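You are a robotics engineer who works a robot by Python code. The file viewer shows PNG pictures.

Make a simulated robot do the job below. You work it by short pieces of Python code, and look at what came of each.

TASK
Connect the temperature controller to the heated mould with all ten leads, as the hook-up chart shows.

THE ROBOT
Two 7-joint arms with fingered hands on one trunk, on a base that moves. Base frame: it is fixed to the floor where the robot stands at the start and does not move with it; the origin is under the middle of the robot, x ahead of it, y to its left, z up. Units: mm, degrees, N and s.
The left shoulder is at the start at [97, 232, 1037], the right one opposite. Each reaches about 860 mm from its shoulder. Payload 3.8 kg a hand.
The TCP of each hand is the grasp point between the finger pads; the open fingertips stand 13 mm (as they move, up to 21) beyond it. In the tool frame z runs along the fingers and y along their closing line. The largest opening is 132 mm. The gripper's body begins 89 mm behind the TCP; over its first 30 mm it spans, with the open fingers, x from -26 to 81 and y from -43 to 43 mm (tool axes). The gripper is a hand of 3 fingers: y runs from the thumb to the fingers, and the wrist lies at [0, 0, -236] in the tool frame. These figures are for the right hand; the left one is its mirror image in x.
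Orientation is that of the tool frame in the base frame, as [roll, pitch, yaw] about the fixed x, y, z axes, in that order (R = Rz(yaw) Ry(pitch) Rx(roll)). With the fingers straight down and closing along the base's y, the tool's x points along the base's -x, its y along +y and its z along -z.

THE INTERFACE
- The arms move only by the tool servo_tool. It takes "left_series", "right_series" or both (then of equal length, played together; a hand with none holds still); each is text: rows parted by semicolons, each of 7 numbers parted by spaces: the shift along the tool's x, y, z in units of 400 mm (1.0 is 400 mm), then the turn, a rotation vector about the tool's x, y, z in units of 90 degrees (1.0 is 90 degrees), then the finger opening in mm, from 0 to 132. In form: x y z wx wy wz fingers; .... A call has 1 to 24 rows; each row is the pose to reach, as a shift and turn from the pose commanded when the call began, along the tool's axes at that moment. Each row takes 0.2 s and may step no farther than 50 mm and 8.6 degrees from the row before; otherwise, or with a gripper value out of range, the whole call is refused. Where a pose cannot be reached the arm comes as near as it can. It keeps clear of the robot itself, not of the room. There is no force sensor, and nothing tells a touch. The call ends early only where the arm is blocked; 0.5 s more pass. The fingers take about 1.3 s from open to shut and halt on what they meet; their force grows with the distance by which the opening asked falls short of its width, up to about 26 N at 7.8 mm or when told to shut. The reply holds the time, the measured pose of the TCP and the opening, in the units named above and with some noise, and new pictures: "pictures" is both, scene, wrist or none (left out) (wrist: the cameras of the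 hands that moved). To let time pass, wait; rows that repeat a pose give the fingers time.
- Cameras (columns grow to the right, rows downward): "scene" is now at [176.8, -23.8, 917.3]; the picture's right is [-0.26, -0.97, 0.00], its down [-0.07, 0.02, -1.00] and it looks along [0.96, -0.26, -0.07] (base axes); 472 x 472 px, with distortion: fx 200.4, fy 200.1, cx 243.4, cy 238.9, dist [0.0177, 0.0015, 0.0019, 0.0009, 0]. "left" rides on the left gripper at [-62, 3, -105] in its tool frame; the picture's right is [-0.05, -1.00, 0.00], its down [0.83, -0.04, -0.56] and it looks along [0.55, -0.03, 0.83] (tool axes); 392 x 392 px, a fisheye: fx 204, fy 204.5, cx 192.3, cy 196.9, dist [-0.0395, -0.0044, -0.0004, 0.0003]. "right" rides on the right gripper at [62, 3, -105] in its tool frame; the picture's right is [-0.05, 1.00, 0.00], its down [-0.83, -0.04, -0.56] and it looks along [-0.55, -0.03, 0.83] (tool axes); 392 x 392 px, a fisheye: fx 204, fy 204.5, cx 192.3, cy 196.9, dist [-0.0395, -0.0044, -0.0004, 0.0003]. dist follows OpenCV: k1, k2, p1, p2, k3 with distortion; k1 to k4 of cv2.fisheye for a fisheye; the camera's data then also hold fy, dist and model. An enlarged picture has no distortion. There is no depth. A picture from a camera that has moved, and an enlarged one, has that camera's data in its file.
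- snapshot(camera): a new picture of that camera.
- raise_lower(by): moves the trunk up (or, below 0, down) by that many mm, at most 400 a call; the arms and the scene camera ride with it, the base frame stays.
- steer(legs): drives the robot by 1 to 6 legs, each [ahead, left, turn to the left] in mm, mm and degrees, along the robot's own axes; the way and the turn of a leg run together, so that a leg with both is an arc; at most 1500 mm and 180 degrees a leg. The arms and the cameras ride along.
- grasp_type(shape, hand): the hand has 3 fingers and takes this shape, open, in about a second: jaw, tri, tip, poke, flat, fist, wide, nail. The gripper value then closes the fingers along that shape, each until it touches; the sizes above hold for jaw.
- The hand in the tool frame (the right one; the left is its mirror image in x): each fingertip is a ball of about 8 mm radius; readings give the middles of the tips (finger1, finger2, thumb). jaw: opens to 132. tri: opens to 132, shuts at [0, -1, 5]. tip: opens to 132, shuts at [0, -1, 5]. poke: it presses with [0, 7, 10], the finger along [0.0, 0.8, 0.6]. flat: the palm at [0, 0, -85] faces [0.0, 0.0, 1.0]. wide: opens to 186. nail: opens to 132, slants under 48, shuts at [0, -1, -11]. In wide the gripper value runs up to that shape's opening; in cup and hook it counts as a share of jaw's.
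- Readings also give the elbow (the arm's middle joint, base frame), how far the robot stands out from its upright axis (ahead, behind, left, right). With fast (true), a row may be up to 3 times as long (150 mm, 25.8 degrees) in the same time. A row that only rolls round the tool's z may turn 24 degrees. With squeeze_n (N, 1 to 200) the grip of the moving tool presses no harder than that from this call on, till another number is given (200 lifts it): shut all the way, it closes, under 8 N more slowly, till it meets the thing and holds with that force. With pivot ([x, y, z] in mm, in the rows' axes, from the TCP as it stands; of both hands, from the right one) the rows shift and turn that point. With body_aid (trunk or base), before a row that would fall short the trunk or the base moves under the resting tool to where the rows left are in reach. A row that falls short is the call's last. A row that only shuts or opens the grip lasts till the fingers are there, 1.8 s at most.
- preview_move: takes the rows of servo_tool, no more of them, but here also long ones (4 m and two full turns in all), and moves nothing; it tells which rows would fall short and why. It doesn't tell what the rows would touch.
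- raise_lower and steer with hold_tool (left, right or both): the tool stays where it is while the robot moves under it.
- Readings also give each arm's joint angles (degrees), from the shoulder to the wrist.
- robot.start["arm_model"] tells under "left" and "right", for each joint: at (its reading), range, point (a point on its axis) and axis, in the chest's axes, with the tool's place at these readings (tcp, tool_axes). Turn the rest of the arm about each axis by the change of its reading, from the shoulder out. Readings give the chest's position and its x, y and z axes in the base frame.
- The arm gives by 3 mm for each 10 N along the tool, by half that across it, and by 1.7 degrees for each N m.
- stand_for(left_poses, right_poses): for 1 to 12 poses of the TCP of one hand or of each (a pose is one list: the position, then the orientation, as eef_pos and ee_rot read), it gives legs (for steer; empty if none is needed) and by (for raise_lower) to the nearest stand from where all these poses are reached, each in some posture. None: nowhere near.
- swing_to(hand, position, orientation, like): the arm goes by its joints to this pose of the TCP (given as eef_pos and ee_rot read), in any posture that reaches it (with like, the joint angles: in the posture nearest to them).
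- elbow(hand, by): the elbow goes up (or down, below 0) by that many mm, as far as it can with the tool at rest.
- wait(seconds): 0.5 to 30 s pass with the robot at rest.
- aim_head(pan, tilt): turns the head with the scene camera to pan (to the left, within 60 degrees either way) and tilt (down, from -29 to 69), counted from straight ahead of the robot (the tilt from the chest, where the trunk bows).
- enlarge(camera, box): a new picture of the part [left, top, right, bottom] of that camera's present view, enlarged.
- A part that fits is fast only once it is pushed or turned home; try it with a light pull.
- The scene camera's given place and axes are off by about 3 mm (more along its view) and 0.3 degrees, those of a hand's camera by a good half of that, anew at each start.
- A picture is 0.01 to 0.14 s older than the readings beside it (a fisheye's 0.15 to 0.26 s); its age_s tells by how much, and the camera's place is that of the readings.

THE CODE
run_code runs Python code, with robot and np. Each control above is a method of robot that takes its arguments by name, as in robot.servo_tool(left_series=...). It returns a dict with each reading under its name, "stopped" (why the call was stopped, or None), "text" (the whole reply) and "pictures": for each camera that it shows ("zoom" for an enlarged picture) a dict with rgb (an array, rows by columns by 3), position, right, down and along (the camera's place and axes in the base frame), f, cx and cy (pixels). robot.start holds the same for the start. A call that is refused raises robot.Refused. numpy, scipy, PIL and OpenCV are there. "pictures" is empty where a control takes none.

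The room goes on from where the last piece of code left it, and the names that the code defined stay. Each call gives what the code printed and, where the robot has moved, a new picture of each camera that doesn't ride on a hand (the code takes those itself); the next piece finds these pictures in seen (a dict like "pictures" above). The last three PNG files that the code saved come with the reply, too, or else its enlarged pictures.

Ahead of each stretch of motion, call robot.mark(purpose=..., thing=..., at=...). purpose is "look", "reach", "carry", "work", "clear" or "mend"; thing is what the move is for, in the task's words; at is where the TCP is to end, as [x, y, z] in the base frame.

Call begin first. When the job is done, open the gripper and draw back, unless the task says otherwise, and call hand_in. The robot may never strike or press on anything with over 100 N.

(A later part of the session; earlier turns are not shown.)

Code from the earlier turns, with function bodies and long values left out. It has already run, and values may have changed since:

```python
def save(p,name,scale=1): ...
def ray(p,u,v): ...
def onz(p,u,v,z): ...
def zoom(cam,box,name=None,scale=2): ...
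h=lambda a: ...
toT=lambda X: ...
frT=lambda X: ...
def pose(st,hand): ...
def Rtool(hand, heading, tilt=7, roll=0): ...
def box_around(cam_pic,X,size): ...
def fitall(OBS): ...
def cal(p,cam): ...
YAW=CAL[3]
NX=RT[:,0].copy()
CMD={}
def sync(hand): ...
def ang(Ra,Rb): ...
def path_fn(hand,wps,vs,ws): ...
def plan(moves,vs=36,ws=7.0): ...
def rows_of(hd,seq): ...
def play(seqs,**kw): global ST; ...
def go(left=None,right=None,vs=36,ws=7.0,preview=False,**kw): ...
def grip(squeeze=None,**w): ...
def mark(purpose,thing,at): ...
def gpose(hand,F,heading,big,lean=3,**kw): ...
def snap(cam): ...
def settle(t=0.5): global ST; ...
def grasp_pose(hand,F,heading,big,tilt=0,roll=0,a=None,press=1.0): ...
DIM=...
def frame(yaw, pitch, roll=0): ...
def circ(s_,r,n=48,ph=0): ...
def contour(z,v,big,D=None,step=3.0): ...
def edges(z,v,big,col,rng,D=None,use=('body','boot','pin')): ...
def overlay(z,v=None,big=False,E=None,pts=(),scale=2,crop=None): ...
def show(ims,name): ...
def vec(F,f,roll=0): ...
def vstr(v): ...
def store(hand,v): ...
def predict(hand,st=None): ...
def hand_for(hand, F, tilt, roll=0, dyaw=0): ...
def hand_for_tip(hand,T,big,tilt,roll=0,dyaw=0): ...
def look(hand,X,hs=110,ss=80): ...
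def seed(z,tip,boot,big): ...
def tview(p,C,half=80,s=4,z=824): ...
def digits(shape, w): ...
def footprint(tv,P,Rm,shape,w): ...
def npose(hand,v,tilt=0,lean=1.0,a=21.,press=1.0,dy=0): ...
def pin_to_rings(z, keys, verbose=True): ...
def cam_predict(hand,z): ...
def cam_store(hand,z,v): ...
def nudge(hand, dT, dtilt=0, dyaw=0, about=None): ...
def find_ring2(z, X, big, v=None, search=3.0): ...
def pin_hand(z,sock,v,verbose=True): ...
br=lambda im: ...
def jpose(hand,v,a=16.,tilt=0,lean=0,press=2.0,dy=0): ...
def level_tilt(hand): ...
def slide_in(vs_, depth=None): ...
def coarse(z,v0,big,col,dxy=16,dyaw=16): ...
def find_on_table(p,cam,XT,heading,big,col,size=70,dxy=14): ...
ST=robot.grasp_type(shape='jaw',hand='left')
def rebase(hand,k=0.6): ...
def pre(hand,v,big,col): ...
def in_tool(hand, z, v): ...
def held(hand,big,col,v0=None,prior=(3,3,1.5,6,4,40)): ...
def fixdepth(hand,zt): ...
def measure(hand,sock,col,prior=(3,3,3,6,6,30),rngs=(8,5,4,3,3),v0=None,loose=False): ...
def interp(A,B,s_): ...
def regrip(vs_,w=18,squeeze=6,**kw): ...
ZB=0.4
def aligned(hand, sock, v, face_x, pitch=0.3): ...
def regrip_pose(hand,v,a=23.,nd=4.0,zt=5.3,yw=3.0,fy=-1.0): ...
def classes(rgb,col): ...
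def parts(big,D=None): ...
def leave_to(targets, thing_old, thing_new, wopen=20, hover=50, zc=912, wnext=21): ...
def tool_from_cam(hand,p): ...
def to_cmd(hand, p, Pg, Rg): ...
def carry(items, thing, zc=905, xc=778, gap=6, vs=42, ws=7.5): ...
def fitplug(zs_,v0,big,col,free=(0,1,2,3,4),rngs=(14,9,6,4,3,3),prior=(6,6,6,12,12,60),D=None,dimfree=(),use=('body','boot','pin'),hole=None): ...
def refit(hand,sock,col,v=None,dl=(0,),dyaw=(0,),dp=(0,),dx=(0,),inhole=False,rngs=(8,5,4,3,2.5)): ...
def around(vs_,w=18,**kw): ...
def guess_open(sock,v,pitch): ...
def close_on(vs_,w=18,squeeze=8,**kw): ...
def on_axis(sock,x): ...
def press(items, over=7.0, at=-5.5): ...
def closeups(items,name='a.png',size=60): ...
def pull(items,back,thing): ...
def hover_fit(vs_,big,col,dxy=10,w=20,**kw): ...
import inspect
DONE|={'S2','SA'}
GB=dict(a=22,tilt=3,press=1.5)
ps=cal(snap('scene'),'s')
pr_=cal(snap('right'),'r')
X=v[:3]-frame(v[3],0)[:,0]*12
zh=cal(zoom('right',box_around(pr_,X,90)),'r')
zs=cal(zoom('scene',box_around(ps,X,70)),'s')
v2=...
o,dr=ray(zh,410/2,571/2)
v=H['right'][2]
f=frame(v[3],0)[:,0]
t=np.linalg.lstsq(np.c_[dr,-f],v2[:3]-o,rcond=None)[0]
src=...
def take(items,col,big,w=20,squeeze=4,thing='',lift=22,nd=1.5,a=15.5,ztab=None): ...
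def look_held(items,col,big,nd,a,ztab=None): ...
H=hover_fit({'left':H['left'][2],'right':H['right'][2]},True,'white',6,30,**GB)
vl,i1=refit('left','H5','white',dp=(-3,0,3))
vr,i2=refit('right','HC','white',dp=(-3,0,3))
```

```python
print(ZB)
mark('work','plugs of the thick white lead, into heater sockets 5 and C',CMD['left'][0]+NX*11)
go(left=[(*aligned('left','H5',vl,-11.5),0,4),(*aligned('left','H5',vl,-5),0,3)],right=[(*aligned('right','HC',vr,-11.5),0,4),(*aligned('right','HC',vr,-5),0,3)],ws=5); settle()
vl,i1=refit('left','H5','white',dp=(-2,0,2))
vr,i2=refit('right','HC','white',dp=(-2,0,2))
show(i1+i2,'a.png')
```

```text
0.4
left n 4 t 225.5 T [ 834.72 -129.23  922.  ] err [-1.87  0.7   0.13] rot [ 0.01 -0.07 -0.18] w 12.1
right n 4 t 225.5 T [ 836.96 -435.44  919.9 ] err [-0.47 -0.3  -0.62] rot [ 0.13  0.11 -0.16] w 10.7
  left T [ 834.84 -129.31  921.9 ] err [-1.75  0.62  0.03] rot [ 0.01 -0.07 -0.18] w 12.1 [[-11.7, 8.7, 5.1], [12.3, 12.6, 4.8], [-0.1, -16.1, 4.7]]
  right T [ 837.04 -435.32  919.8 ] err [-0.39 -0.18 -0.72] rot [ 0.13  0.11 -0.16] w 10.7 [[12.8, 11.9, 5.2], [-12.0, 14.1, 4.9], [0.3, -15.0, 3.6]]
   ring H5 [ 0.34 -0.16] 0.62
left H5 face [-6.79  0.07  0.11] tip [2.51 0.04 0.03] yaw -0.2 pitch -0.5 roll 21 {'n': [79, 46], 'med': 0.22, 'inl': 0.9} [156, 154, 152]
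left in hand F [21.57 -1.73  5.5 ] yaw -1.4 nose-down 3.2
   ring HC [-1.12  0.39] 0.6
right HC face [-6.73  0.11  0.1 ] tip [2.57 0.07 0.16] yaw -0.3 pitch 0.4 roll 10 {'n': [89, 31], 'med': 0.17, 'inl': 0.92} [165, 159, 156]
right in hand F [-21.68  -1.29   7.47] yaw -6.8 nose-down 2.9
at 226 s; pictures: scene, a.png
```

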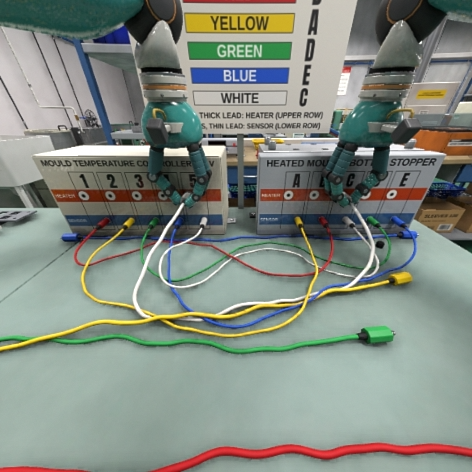

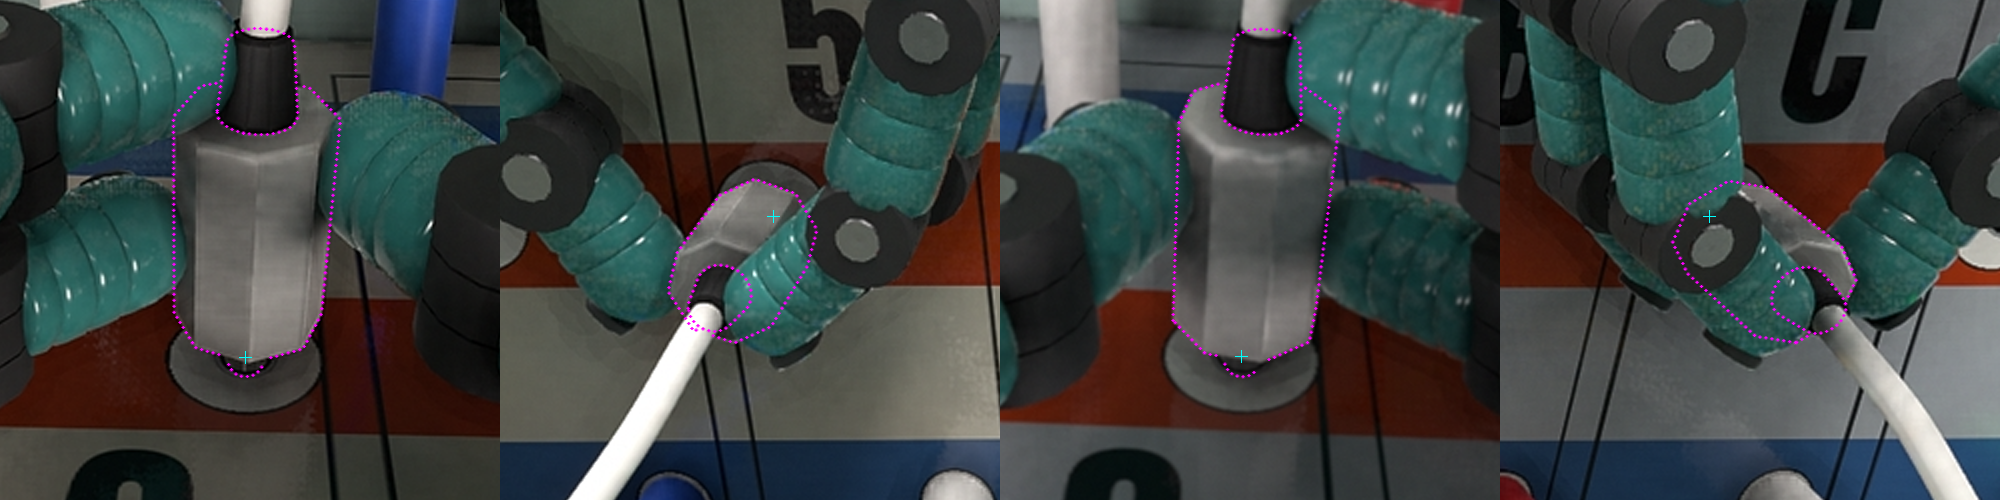

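```python
mark('work','plugs of the thick white lead, press home',CMD['left'][0]+NX*6.5)
press({'left':(0,-0.2),'right':(0,-0.2)},over=8.8,at=-5)
closeups({'left':'H5','right':'HC'})
```

```text
left n 6 t 227.6 T [ 843.07 -129.85  921.6 ] err [-7.32  0.08 -0.97] rot [ 0.12  0.53 -0.08] w 11.5
right n 6 t 227.6 T [ 843.2  -435.12  920.5 ] err [-8.03  0.02 -0.72] rot [ 0.09  0.51 -0.26] w 10.7
  left T [ 843.16 -129.83  921.7 ] err [-7.22  0.1  -0.87] rot [ 0.12  0.53 -0.08] w 11.5 [[-11.7, 8.7, 5.1], [12.3, 12.6, 4.8], [0.0, -15.1, 3.8]]
  right T [ 843.2  -435.12  920.6 ] err [-8.03  0.02 -0.62] rot [ 0.09  0.51 -0.26] w 10.7 [[12.7, 11.1, 4.8], [-12.2, 13.9, 4.8], [0.7, -14.3, 2.8]]
at 228 s; pictures: scene, a.png
```

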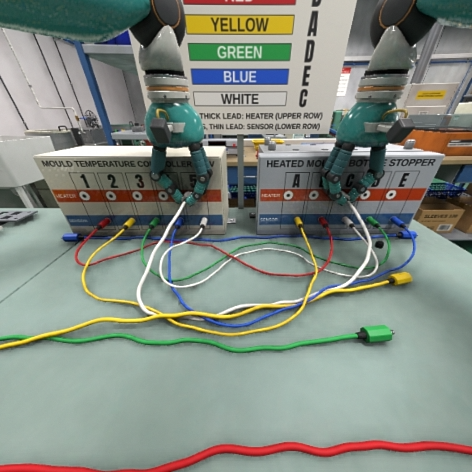

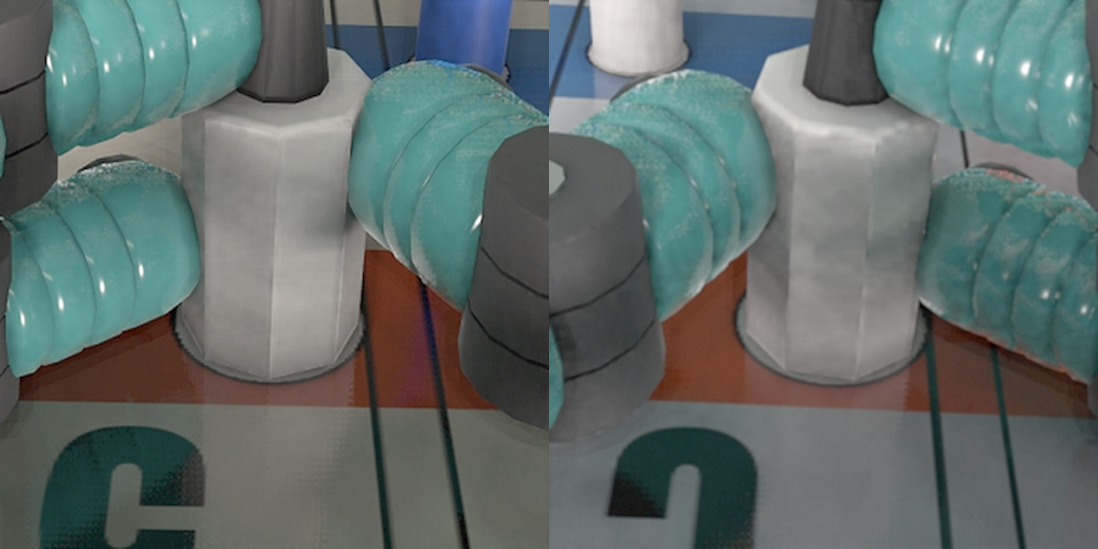

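```python
pull(['left','right'],10.3,'plugs of the thick white lead')
closeups({'left':'H5','right':'HC'})
ps=cal(snap('scene'),'s')
vBR,z1=find_on_table(ps,'scene',(845,-620),-90,True,'blue',60,10)
vBL,z2=find_on_table(ps,'scene',(843,141),90,True,'blue',60,10)
show([overlay(z2,vBL,True),overlay(z1,vBR,True)],'b.png')
save(ps,'c.png',2)
```

```text
left n 4 t 229.4 T [ 842.38 -129.98  920.4 ] err [ 2.29 -0.05 -1.47] rot [ 0.   -0.37  0.02] w 11.0
right n 4 t 229.4 T [ 843.47 -434.36  920.9 ] err [2.54 0.78 0.38] rot [ 0.17 -0.19 -0.36] w 10.1
  left T [ 842.3  -130.09  920.6 ] err [ 2.21 -0.16 -1.27] rot [ 0.   -0.37  0.02] w 10.2 [[-11.9, 9.1, 5.2], [11.9, 14.4, 6.0], [0.5, -17.0, 3.5]]
  right T [ 843.34 -434.18  920.9 ] err [2.41 0.96 0.38] rot [ 0.27 -0.18 -0.36] w 10.1 [[11.9, 12.6, 4.5], [-12.0, 13.7, 6.3], [0.5, -14.5, 4.4]]
blue F [ 848.72 -610.64  828.4 ] yaw -90.2 pitch 0.0 roll 22 {'n': [127], 'med': 0.22, 'inl': 0.9} 1.4
blue F [847.24 142.67 828.4 ] yaw 91.6 pitch 0.0 roll 65 {'n': [140], 'med': 0.22, 'inl': 0.98} 1.53
at 230 s; pictures: scene, a.png, b.png, c.png
```

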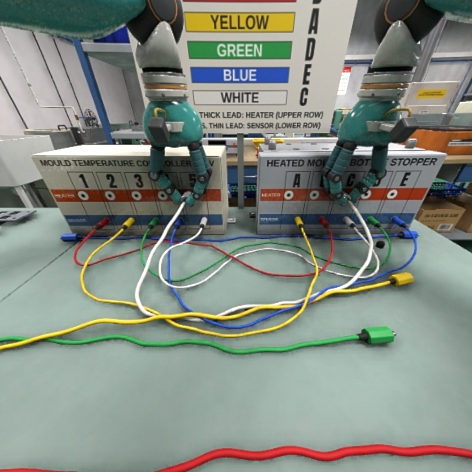

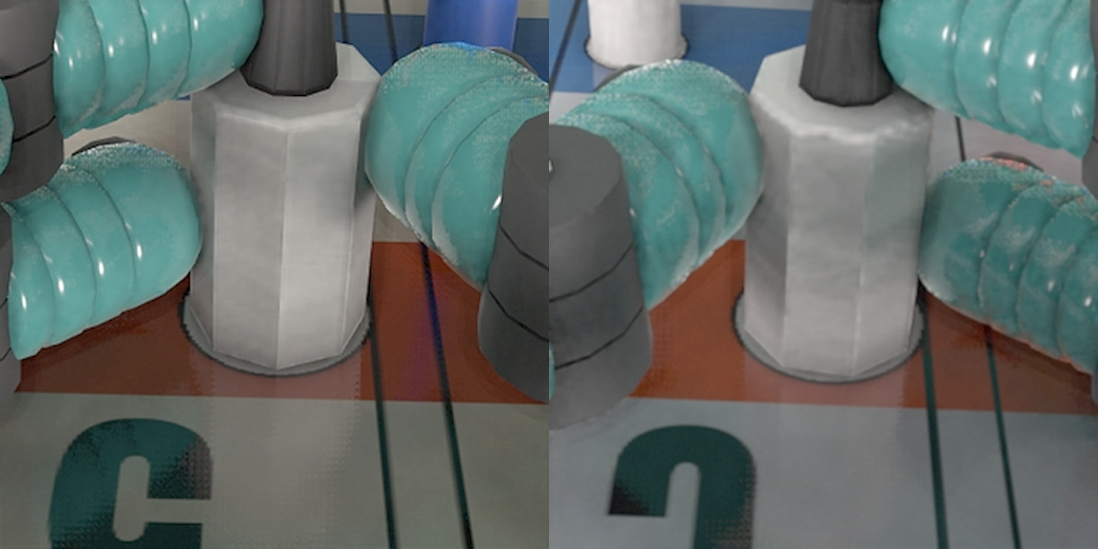

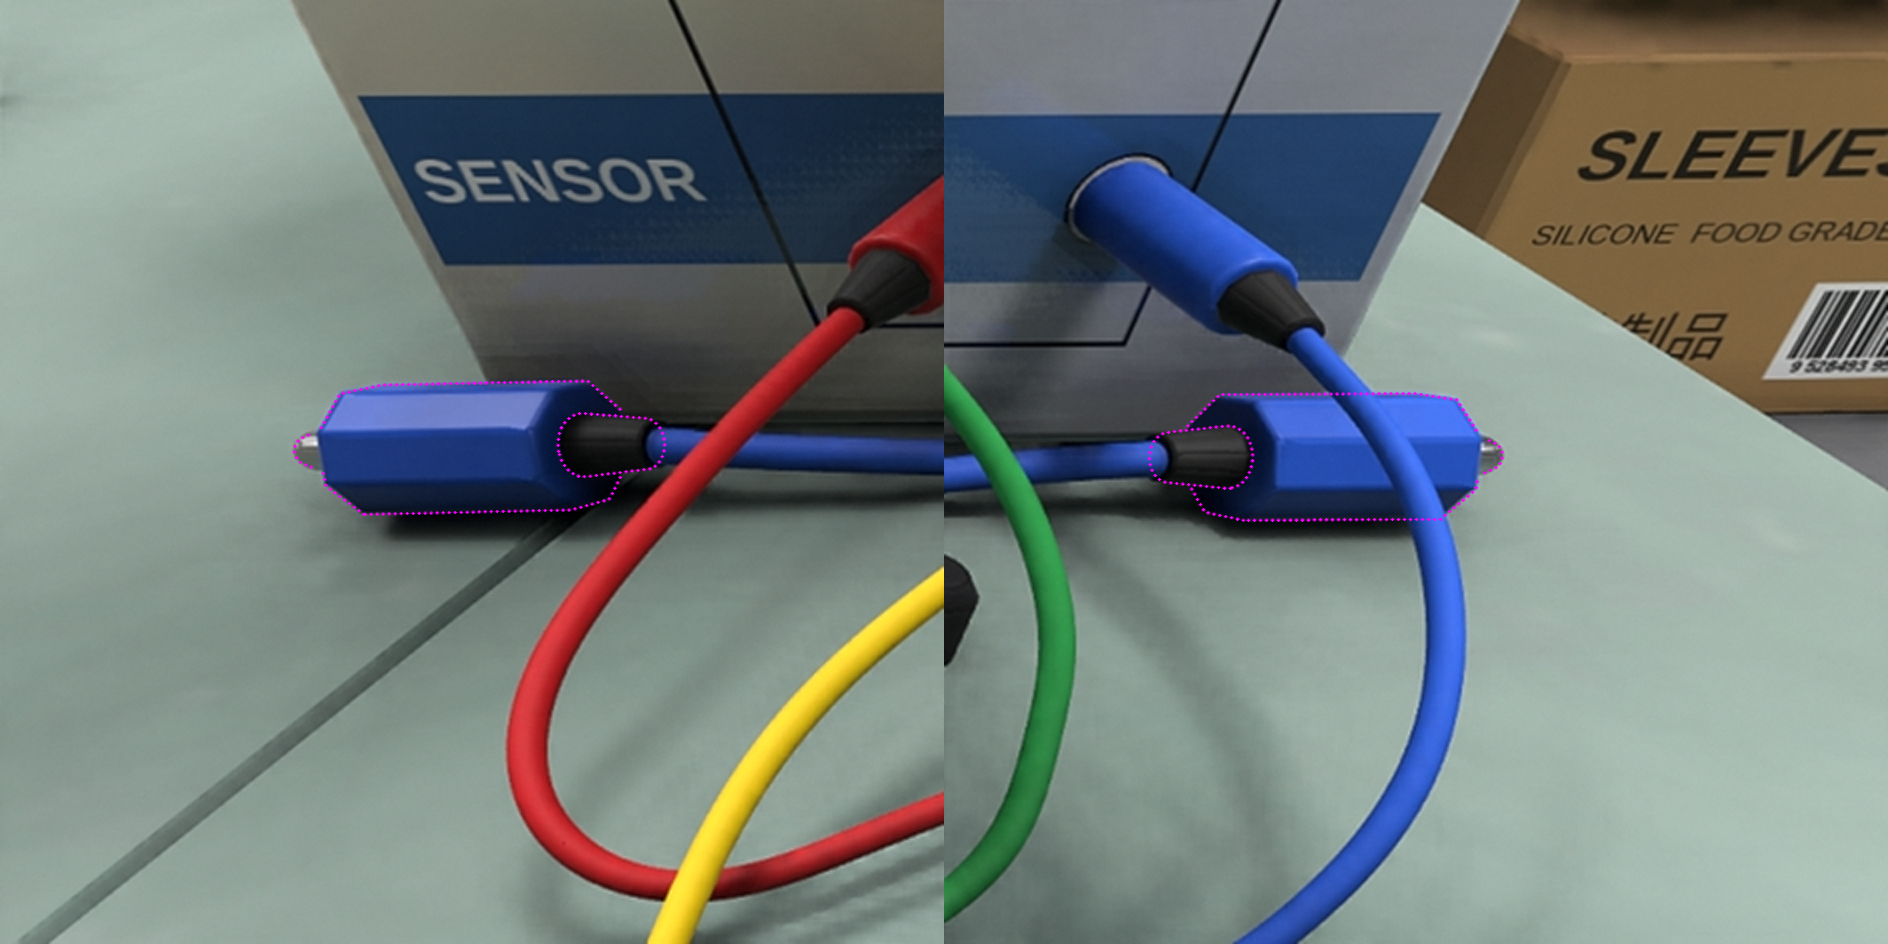

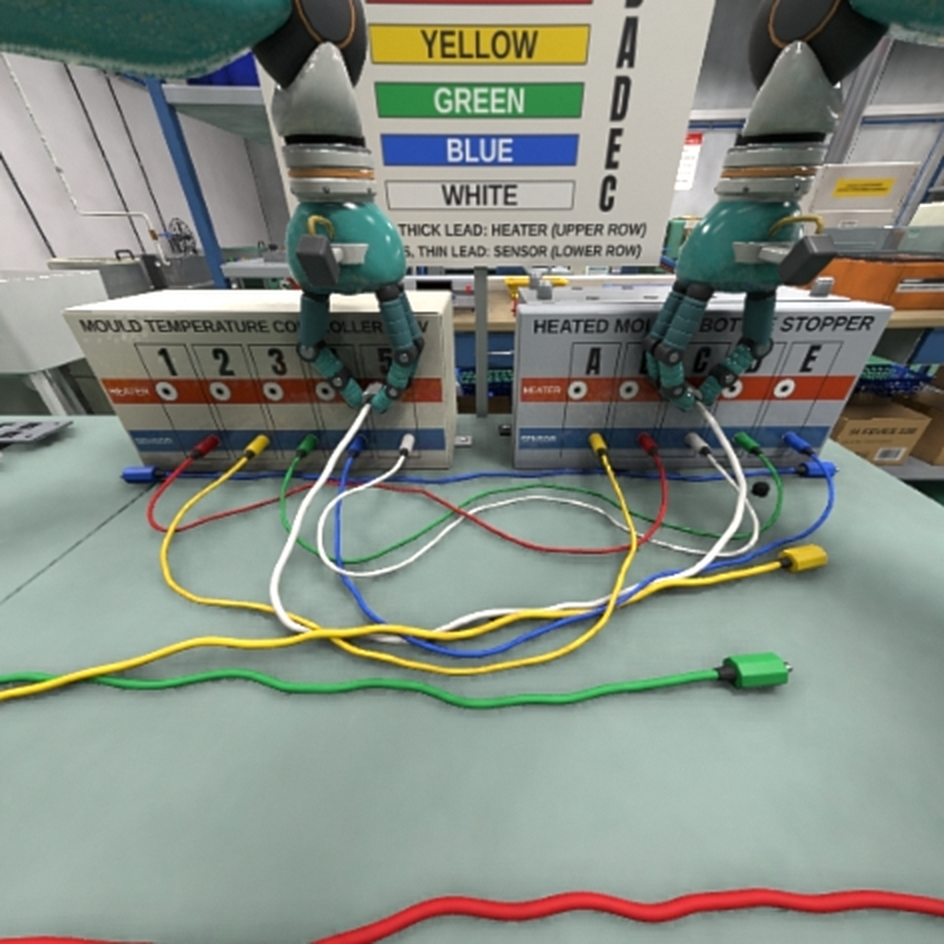

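```python
DONE|={'H5','HC'}
def onx(p,u,v,x=865.):
    o,d=ray(p,u,v); t=(x-toT(o)[0])/toT(d)[0]; return toT(o+d*t)
zg=cal(zoom('scene',[195,135,295,235+12]if False else [190,140,300,250]),'s'); save(zg,'a.png',2)
print(zg['rgb'].shape)
print('ctrl left edge',onx(z2,295/2,0),onx(z2,478/2,378/2))
print('mould right edge',onx(z1,(1518-944)/2,0),onx(z1,(1345-944)/2,355/2))
print('cam',toT(ps['position']))
zk=cal(zoom('scene',box_around(ps,frT([815,-522,826]),30)),'s'); save(zk,'b.png',1)
```

```text
(472, 472, 3)
ctrl left edge [865.   138.08 886.64] [865.   139.94 829.11]
mould right edge [ 865.   -606.88  889.25] [ 865.   -607.23  835.25]
cam [ 474.29 -234.87 1055.45]
at 230 s; pictures: a.png, b.png
```

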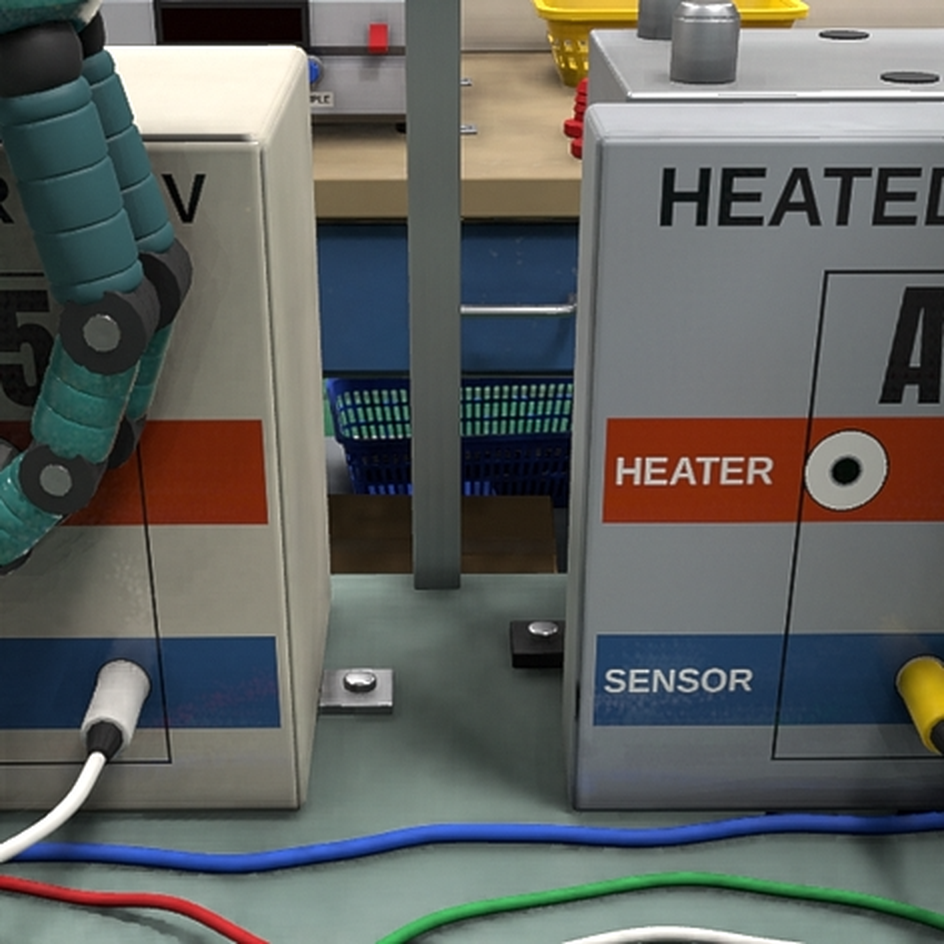

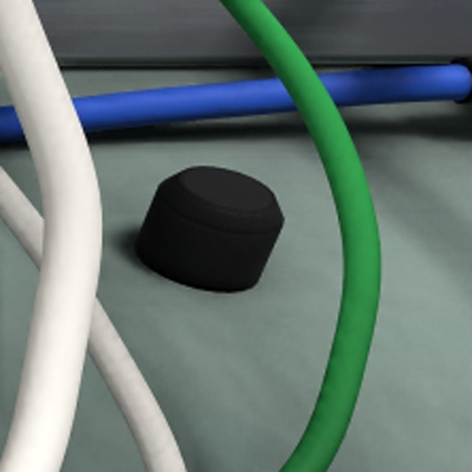

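```python
print('ctrl right',onx(zg,300/2,800/2),onx(zg,260/2,145/2)); print('mould left',onx(zg,575/2,800/2),onx(zg,592/2,145/2))
for nm,(u,v,z) in {'ctrl foot':(300,808,820),'mould foot':(575,810,820),'brk1':(393,712,820),'brk2':(512,667,820),'blue a':(230,863,823),'blue b':(450,832,823),'blue c':(660,836,823),'blue d':(900,822,823),'green':(690,878,822),'green2':(440,920,822),'red':(150,900,822)}.items(): print(nm,toT(onz(zg,u/2,v/2,z)))
print('knob base',toT(onz(zk,198,255,820)),toT(onz(zk,137,250,820)),toT(onz(zk,258,275,820)),'top',toT(onz(zk,222,197,830)))
ps=cal(snap('scene'),'s')
ims=[]
for c in ([790,40,824],[790,-230,824],[790,-480,824]):
    im,px,s=tview(ps,frT(c),140,2.2,823); ims.append(im)
show(ims,'a.png')
```

```text
ctrl right [ 865.   -197.54  825.59] [ 865.   -197.01  987.59]
mould left [ 865.   -270.01  825.08] [ 865.   -267.85  987.43]
ctrl foot [ 870.29 -196.92  820.  ]
mould foot [ 868.35 -270.42  820.  ]
brk1 [ 925.32 -220.65  820.  ]
brk2 [ 954.88 -256.86  820.  ]
blue a [ 838.46 -181.63  823.  ]
blue b [ 852.65 -236.93  823.  ]
blue c [ 850.03 -290.93  823.  ]
blue d [ 856.21 -354.24  823.  ]
green [ 831.72 -296.43  822.  ]
green2 [ 814.05 -234.25  822.  ]
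red [ 823.5 -163.6  822. ]
knob base [ 818.22 -520.61  820.  ] [ 819.49 -513.21  820.  ] [ 813.49 -525.76  820.  ] top [ 816.93 -519.41  830.  ]
at 230 s; pictures: a.png
```

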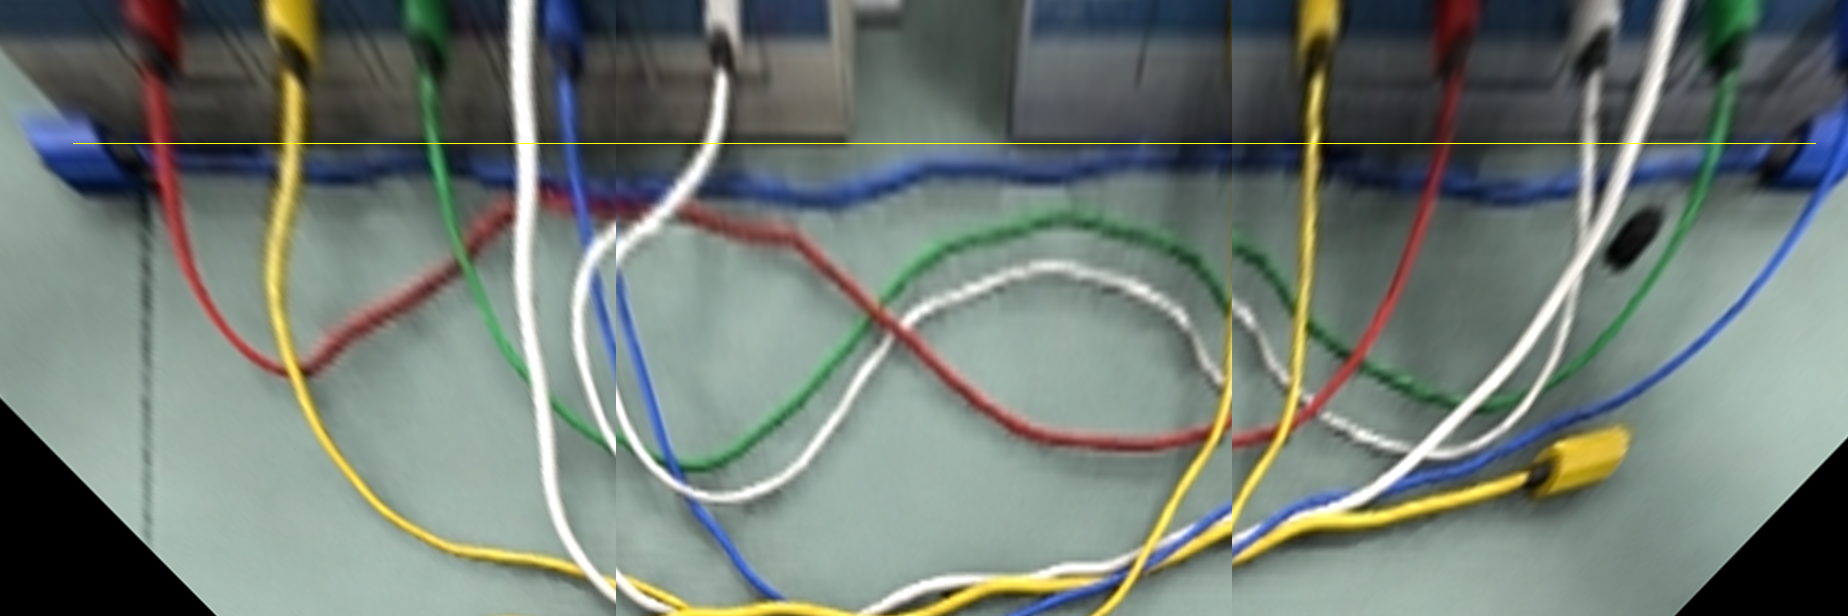

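```python
mark('clear','plugs of the thick white lead',CMD['left'][0]+[0,0,32])
grip(left=26,right=26)
RL=Rtool('left',YAW+90,0); RR=Rtool('right',YAW-90,2)
Pl,Rl=CMD['left']; Pr,Rr=CMD['right']
mark('reach','left plug of the thick blue lead',frT([782,94,833.5]))
go(left=[(Pl+frT([-8,0,30]),Rl,26,26),(frT([772,-20,958]),interp((Pl,Rl),(Pl,RL),0.5)[1],70),(frT([772,85,920]),interp((Pl,Rl),(Pl,RL),0.95)[1],125),(frT([777,94,880]),RL,132)],
   right=[(Pr+frT([-8,0,30]),Rr,26,26),(frT([795,-335,958]),interp((Pr,Rr),(Pr,RR),0.5)[1],26),(frT([795,-238,915]),RR,26)],vs=42,ws=7.5)
settle()
pl_=cal(snap('left'),'l'); save(pl_,'b.png',2)
vBL2,z=find_on_table(pl_,'left',(847,143),91,True,'blue',110,8)
im,px,s=tview(pl_,frT([800,94,0]),100,4,826)
print('tool by cam',toT(tool_from_cam('left',pl_)))
show([overlay(z,vBL2,True,crop=600),im],'a.png')
```

```text
left n 1 t 230.8 T [ 840.91 -129.73  920.2 ] err [ 0.82  0.2  -1.67] rot [ 0.   -0.27  0.02] w 26.4
right n 1 t 230.8 T [ 840.87 -435.14  921.3 ] err [-0.06  0.01  0.78] rot [ 0.06 -0.1  -0.27] w 26.2
left n 22 t 235.7 T [778.55  97.18 878.9 ] err [ 1.55  3.18 -1.1 ] rot [ 0.   -0.   -0.23] w 131.5
right n 22 t 235.7 T [ 795.71 -237.01  914.1 ] err [ 0.71  0.99 -0.9 ] rot [-0.1   0.   -0.13] w 26.0
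  left T [776.69  97.35 878.  ] err [-0.31  3.35 -2.  ] rot [ 0.   -0.   -0.23] w 131.5 [[-11.6, 73.8, 5.2], [11.3, 73.8, 5.3], [0.7, -74.8, 4.0]]
  right T [ 795.62 -237.03  913.9 ] err [ 0.62  0.97 -1.1 ] rot [-0.    0.   -0.03] w 26.0 [[11.3, 21.5, 4.9], [-12.5, 21.1, 4.8], [0.0, -22.3, 3.5]]
blue F [847.42 142.05 828.4 ] yaw 91.9 pitch 0.0 roll 25 {'n': [119], 'med': 0.14, 'inl': 0.97} 1.7
tool by cam [777.45  99.03 878.2 ]
at 236 s; pictures: scene, b.png, a.png
```

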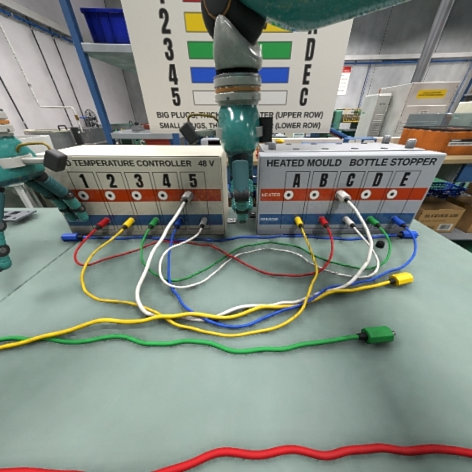

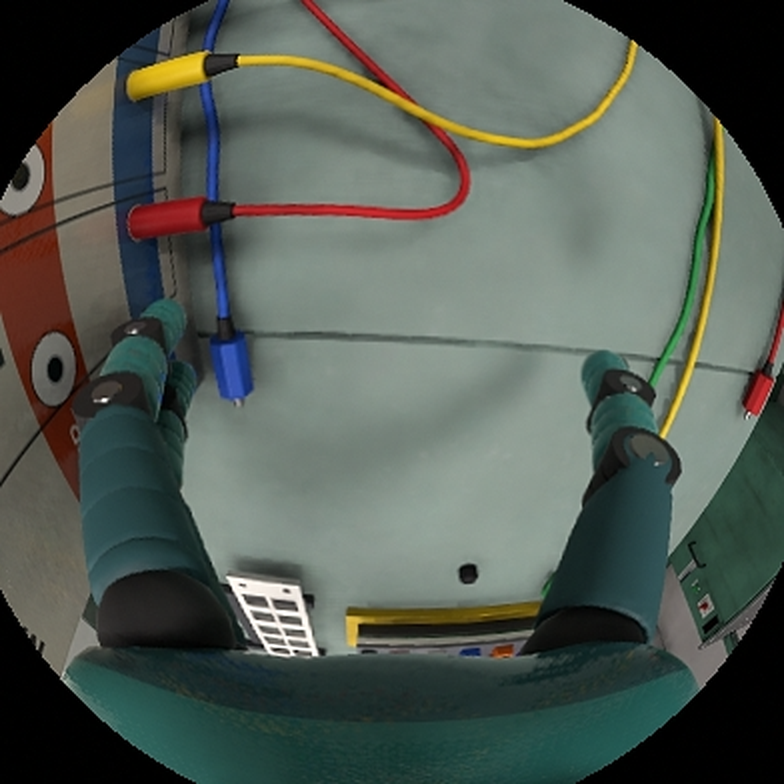

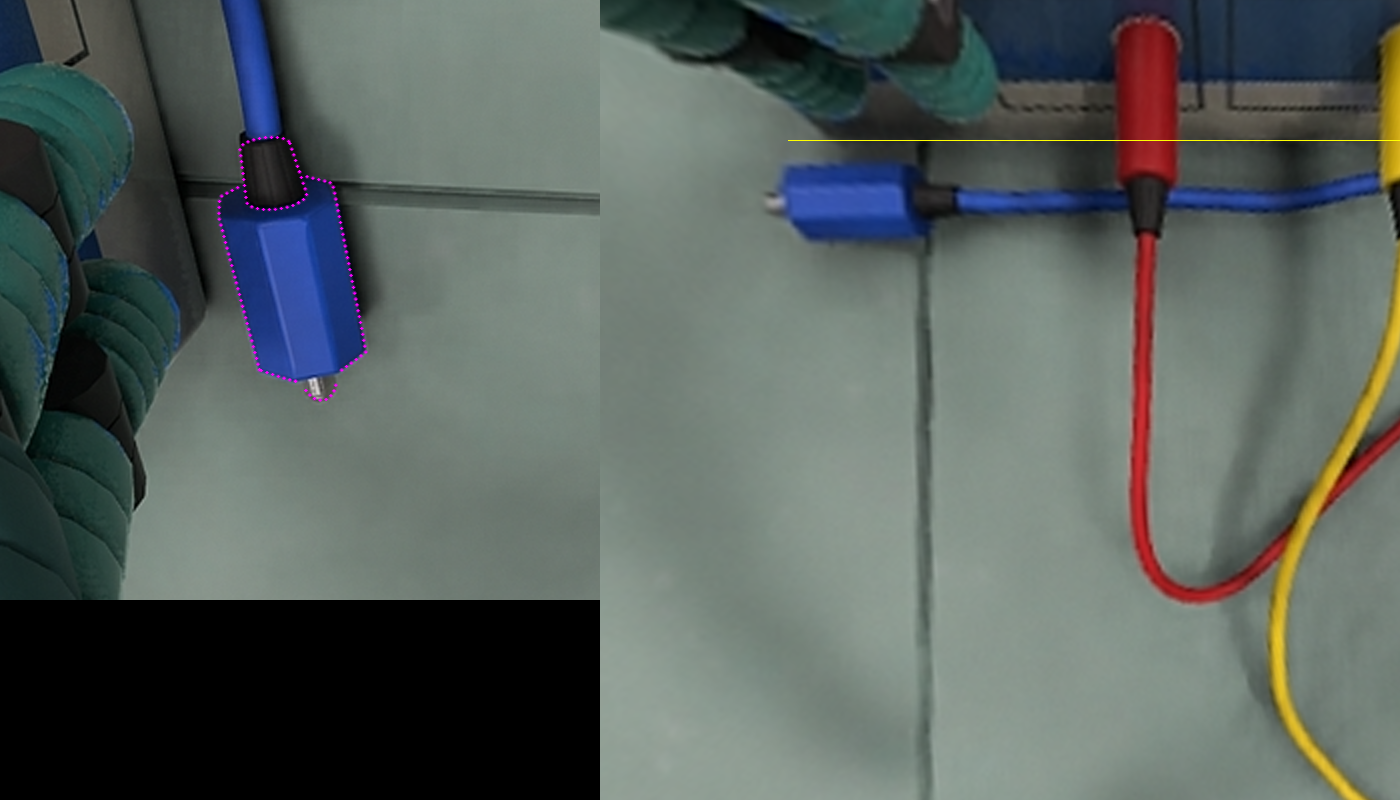

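```python
T=tool_from_cam('left',pl_); Rm=pose(ST,'left')[1]
for nm,(u,v) in {'k2':(134,328),'k1':(103,395)}.items():
    o,d=ray(pl_,u/2,v/2); ot=(o-T)@Rm; dt=d@Rm; print(nm,ot+dt*(-21-ot[0])/dt[0])
o,d=ray(pl_,165/2,320/2); ot=(o-T)@Rm; dt=d@Rm; print('tip',ot+dt*(-12-ot[0])/dt[0])
save(zoom('left',[20,130,120,230]),'a.png',2)
ps=cal(snap('scene'),'s'); save(zoom('scene',[0,130,130,260]),'b.png',2)
```

```text
k2 [-21.    71.06 -17.33]
k1 [-21.    59.87 -49.42]
tip [-12.    75.89   8.09]
at 236 s; pictures: a.png, b.png
```

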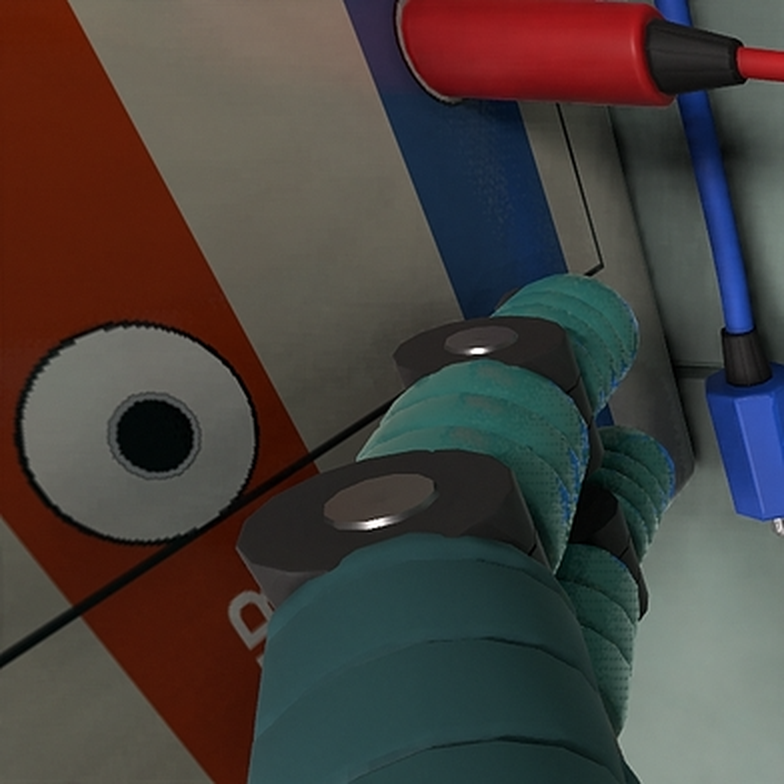

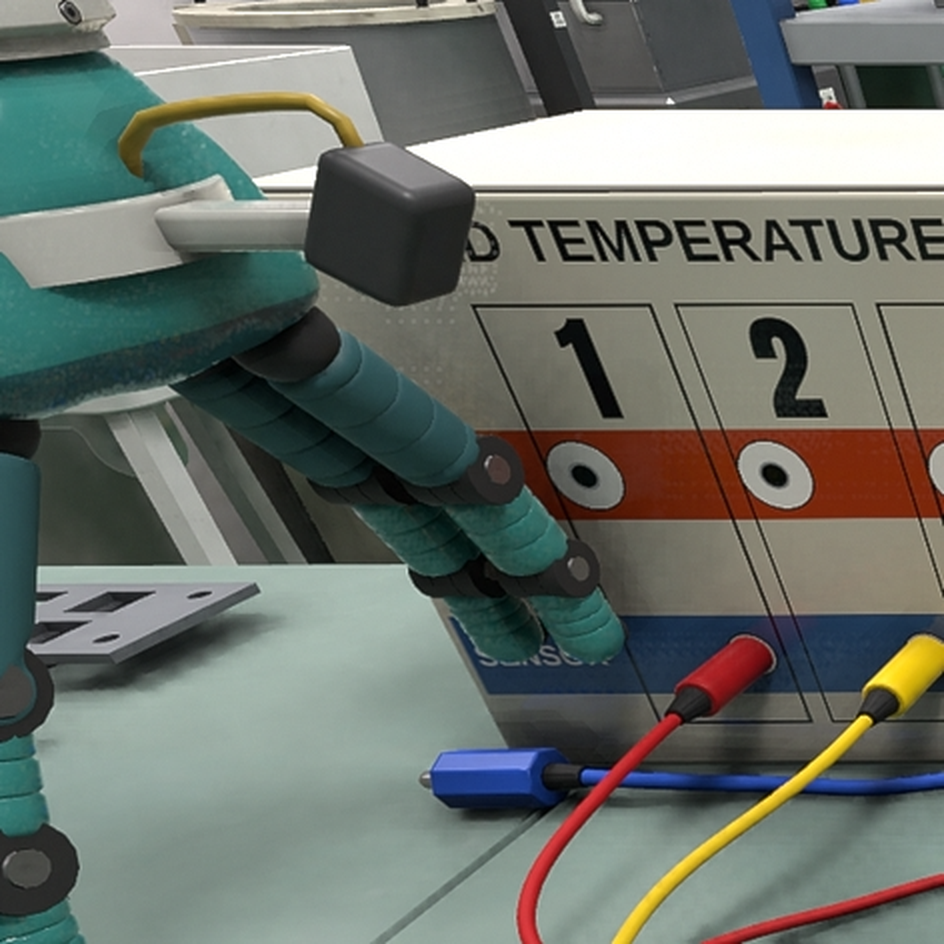

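```python
go(left=[(frT([782.5,89.5,856]),RL,132,14),(frT([783.0,89.5,833.8]),RL,132,7)])
p1=zoom('left',[20,120,130,230])
mark('work','left plug of the thick blue lead, draw it away from the panel',frT([794,91,835]))
go(left=[(frT([767,89.5,833.8]),RL,132,8),(frT([766,90,834]),RL,105,3),(frT([778,90.5,834.4]),RL,72,5),(frT([794,91,834.8]),RL,32,5)])
settle()
pl_=cal(snap('left'),'l')
im,px,s=tview(pl_,frT([805,105,0]),80,4,826)
show([overlay(p1),im,overlay(pl_)],'a.png')
```

```text
left n 5 t 237.4 T [782.27  92.37 835.  ] err [-0.73  2.87  1.2 ] rot [-0.   -0.   -0.23] w 131.5
left n 9 t 240.5 T [793.48  92.17 833.9 ] err [-0.52  1.17 -0.9 ] rot [-0.   -0.   -0.23] w 79.4
  left T [793.52  91.97 834.  ] err [-0.48  0.97 -0.8 ] rot [-0.   -0.   -0.23] w 67.8 [[-11.8, 40.1, 5.2], [12.3, 40.4, 5.1], [0.0, -45.1, 4.2]]
  right T [ 795.73 -237.11  914.2 ] err [ 0.73  0.89 -0.8 ] rot [-0.   -0.1  -0.02] w 26.0 [[11.3, 21.5, 4.9], [-12.5, 21.1, 4.8], [0.0, -22.3, 3.5]]
at 242 s; pictures: scene
```

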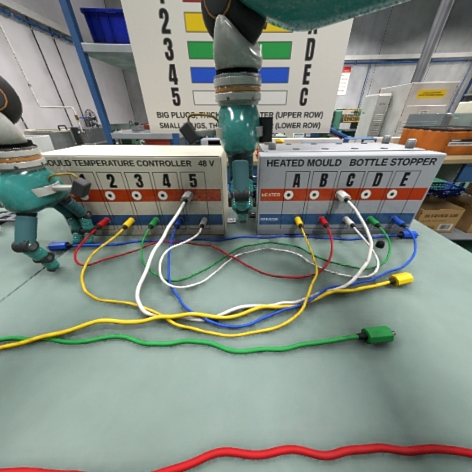

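```python
r=robot.snapshot(camera='left'); print({k:r[k] for k in r if 'width' in k or 'tips' in k})
pl_=cal(r['pictures']['left'],'l')
im,px,s=tview(pl_,frT([805,105,0]),80,4,826)
show([overlay(p1),im,overlay(pl_)],'b.png')
```

```text
{}
at 244 s; pictures: none, as the robot has not moved
```

```python
show([overlay(p1,scale=1.5),im,overlay(pl_,scale=1.7)],'b.png'); print(r.keys()); print(r['text'][:800])
```

```text
dict_keys(['stopped', 'text', 'taken', 'pictures'])
taken
at 244 s; pictures: b.png
```

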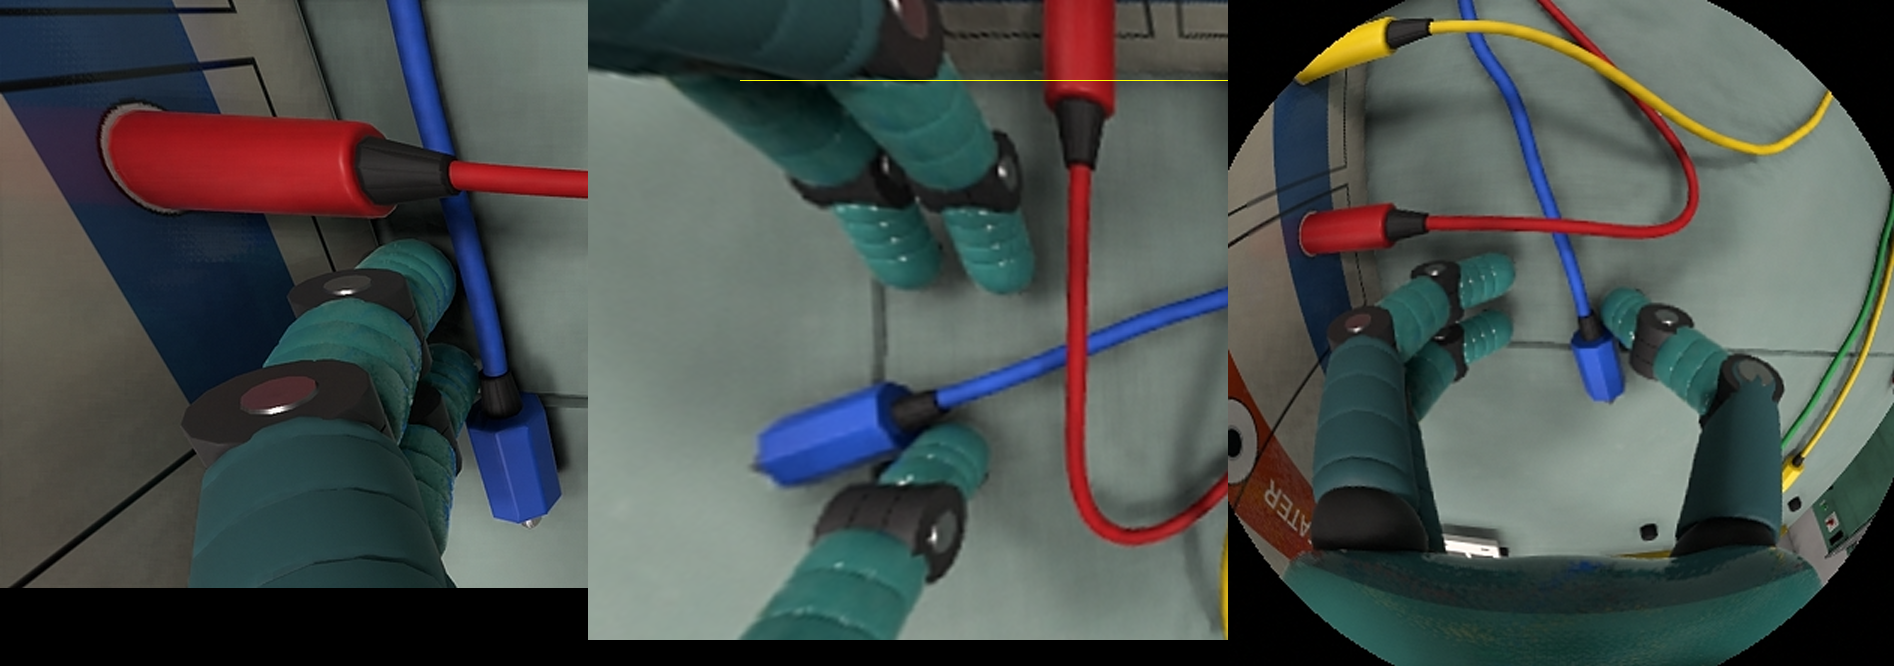

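```python
v,z=find_on_table(pl_,'left',(771,138),108,True,'blue',120,8); vBL2=v
GB=dict(a=22,tilt=3,press=1.0)
Pg,Rg=jpose('left',v,**GB); Pc,Rc=to_cmd('left',pl_,Pg,Rg); print(toT(Pg),toT(Pc))
A=CMD['left']
mark('reach','left plug of the thick blue lead',Pc)
go(left=[(frT([toT(Pc)[0]+3,97,836.0]),interp(A,(Pc,Rc),0.45)[1],32,9),(Pc+[0,0,0.6],Rc,31,9)],squeeze_n=10); settle()
pl_=cal(snap('left'),'l'); v,z=find_on_table(pl_,'left',toT(v[:3]),v[3]-YAW,True,'blue',130,5)
Pg,Rg=jpose('left',v,**GB); Pc,Rc=to_cmd('left',pl_,Pg,Rg); print('trim',toT(Pc-CMD['left'][0]),ang(Rc,CMD['left'][1]))
show([overlay(z,v,True)],'a.png')
```

```text
blue F [771.84 132.37 828.4 ] yaw 109.8 pitch 0.0 roll 64 {'n': [98], 'med': 0.38, 'inl': 0.88} 1.7
[779.42 111.27 834.11] [778.4  109.31 834.48]
left n 4 t 245.3 T [778.14 108.39 835.2 ] err [-0.26 -0.92  0.12] rot [ 0.19 -0.24 -0.13] w 32.4
  left T [778.14 108.39 835.3 ] err [-0.26 -0.92  0.22] rot [-0.06 -0.43 -0.24] w 32.3 [[-12.6, 23.5, 5.1], [12.4, 22.9, 5.1], [0.0, -25.1, 4.1]]
  right T [ 795.46 -237.26  913.8 ] err [ 0.46  0.74 -1.2 ] rot [ 0.1  -0.   -0.03] w 26.0 [[11.3, 21.5, 4.9], [-12.5, 21.1, 4.8], [0.0, -22.3, 3.5]]
blue F [770.75 131.11 828.4 ] yaw 109.7 pitch 0.0 roll 21 {'n': [156], 'med': 0.35, 'inl': 0.95} 1.7
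trim [ 0.06  0.41 -0.56] 0.45570689660925645
at 246 s; pictures: scene, a.png
```

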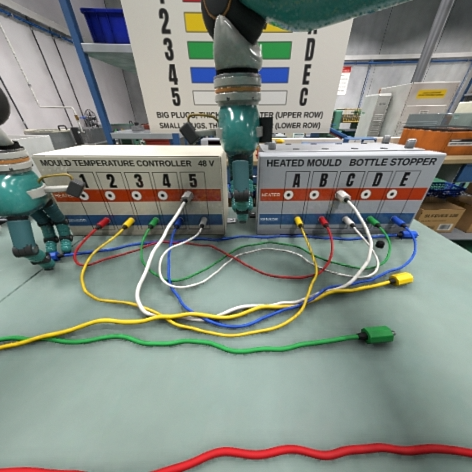

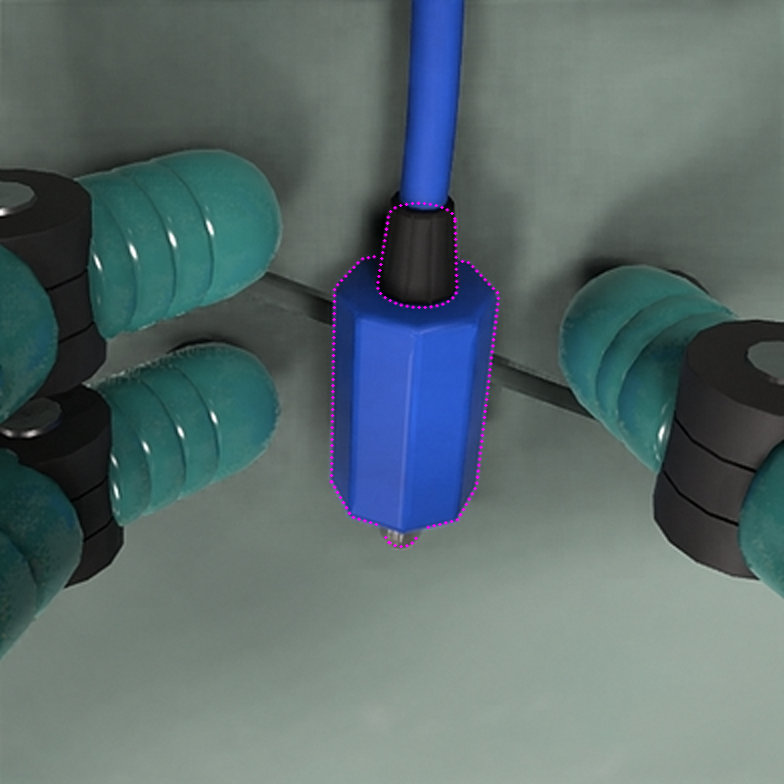

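```python
play({'left':[(Pc,Rc,0)]},squeeze_n=14); robot.wait(seconds=0.5)
R1=Rtool('left',YAW+92,22)
WP=[(frT([781,118,850]),interp(CMD['left'],(Pc,R1),0.08)[1],0,12),(frT([795,215,960]),interp(CMD['left'],(Pc,R1),0.7)[1],0),(frT([800,325,1110]),R1,0)]
go(left=WP,vs=30,preview=True)
ps=cal(snap('scene'),'s'); vBR,z1=find_on_table(ps,'scene',(848,-603),-90,True,'blue',60,12)
look_held(['left'],'blue',True,3,22)
```

```text
left n 1 t 246.5 T [779.22 110.31 832.8 ] err [ 0.76  0.59 -1.71] rot [ 0.01 -0.62  0.16] w 20.3
every row is in reach
left fingertips at the last pose, as now bent (base frame): [[856.0, 167.0, 1101.0], [864.0, 188.0, 1109.0], [828.0, 182.0, 1106.0]]
blue F [ 848.77 -610.6   828.4 ] yaw -90.1 pitch 0.0 roll 23 {'n': [126], 'med': 0.26, 'inl': 0.91} 1.4
left in hand F [21.68 -0.83  6.49] yaw -2.6 nose-down 2.8
    {'n': [128], 'med': 0.42, 'inl': 0.92}
   tips [[-11.5, 17.6, 5.5], [12.8, 17.5, 5.2], [-0.5, -17.3, 4.0]]
at 247 s; pictures: scene, a.png
```

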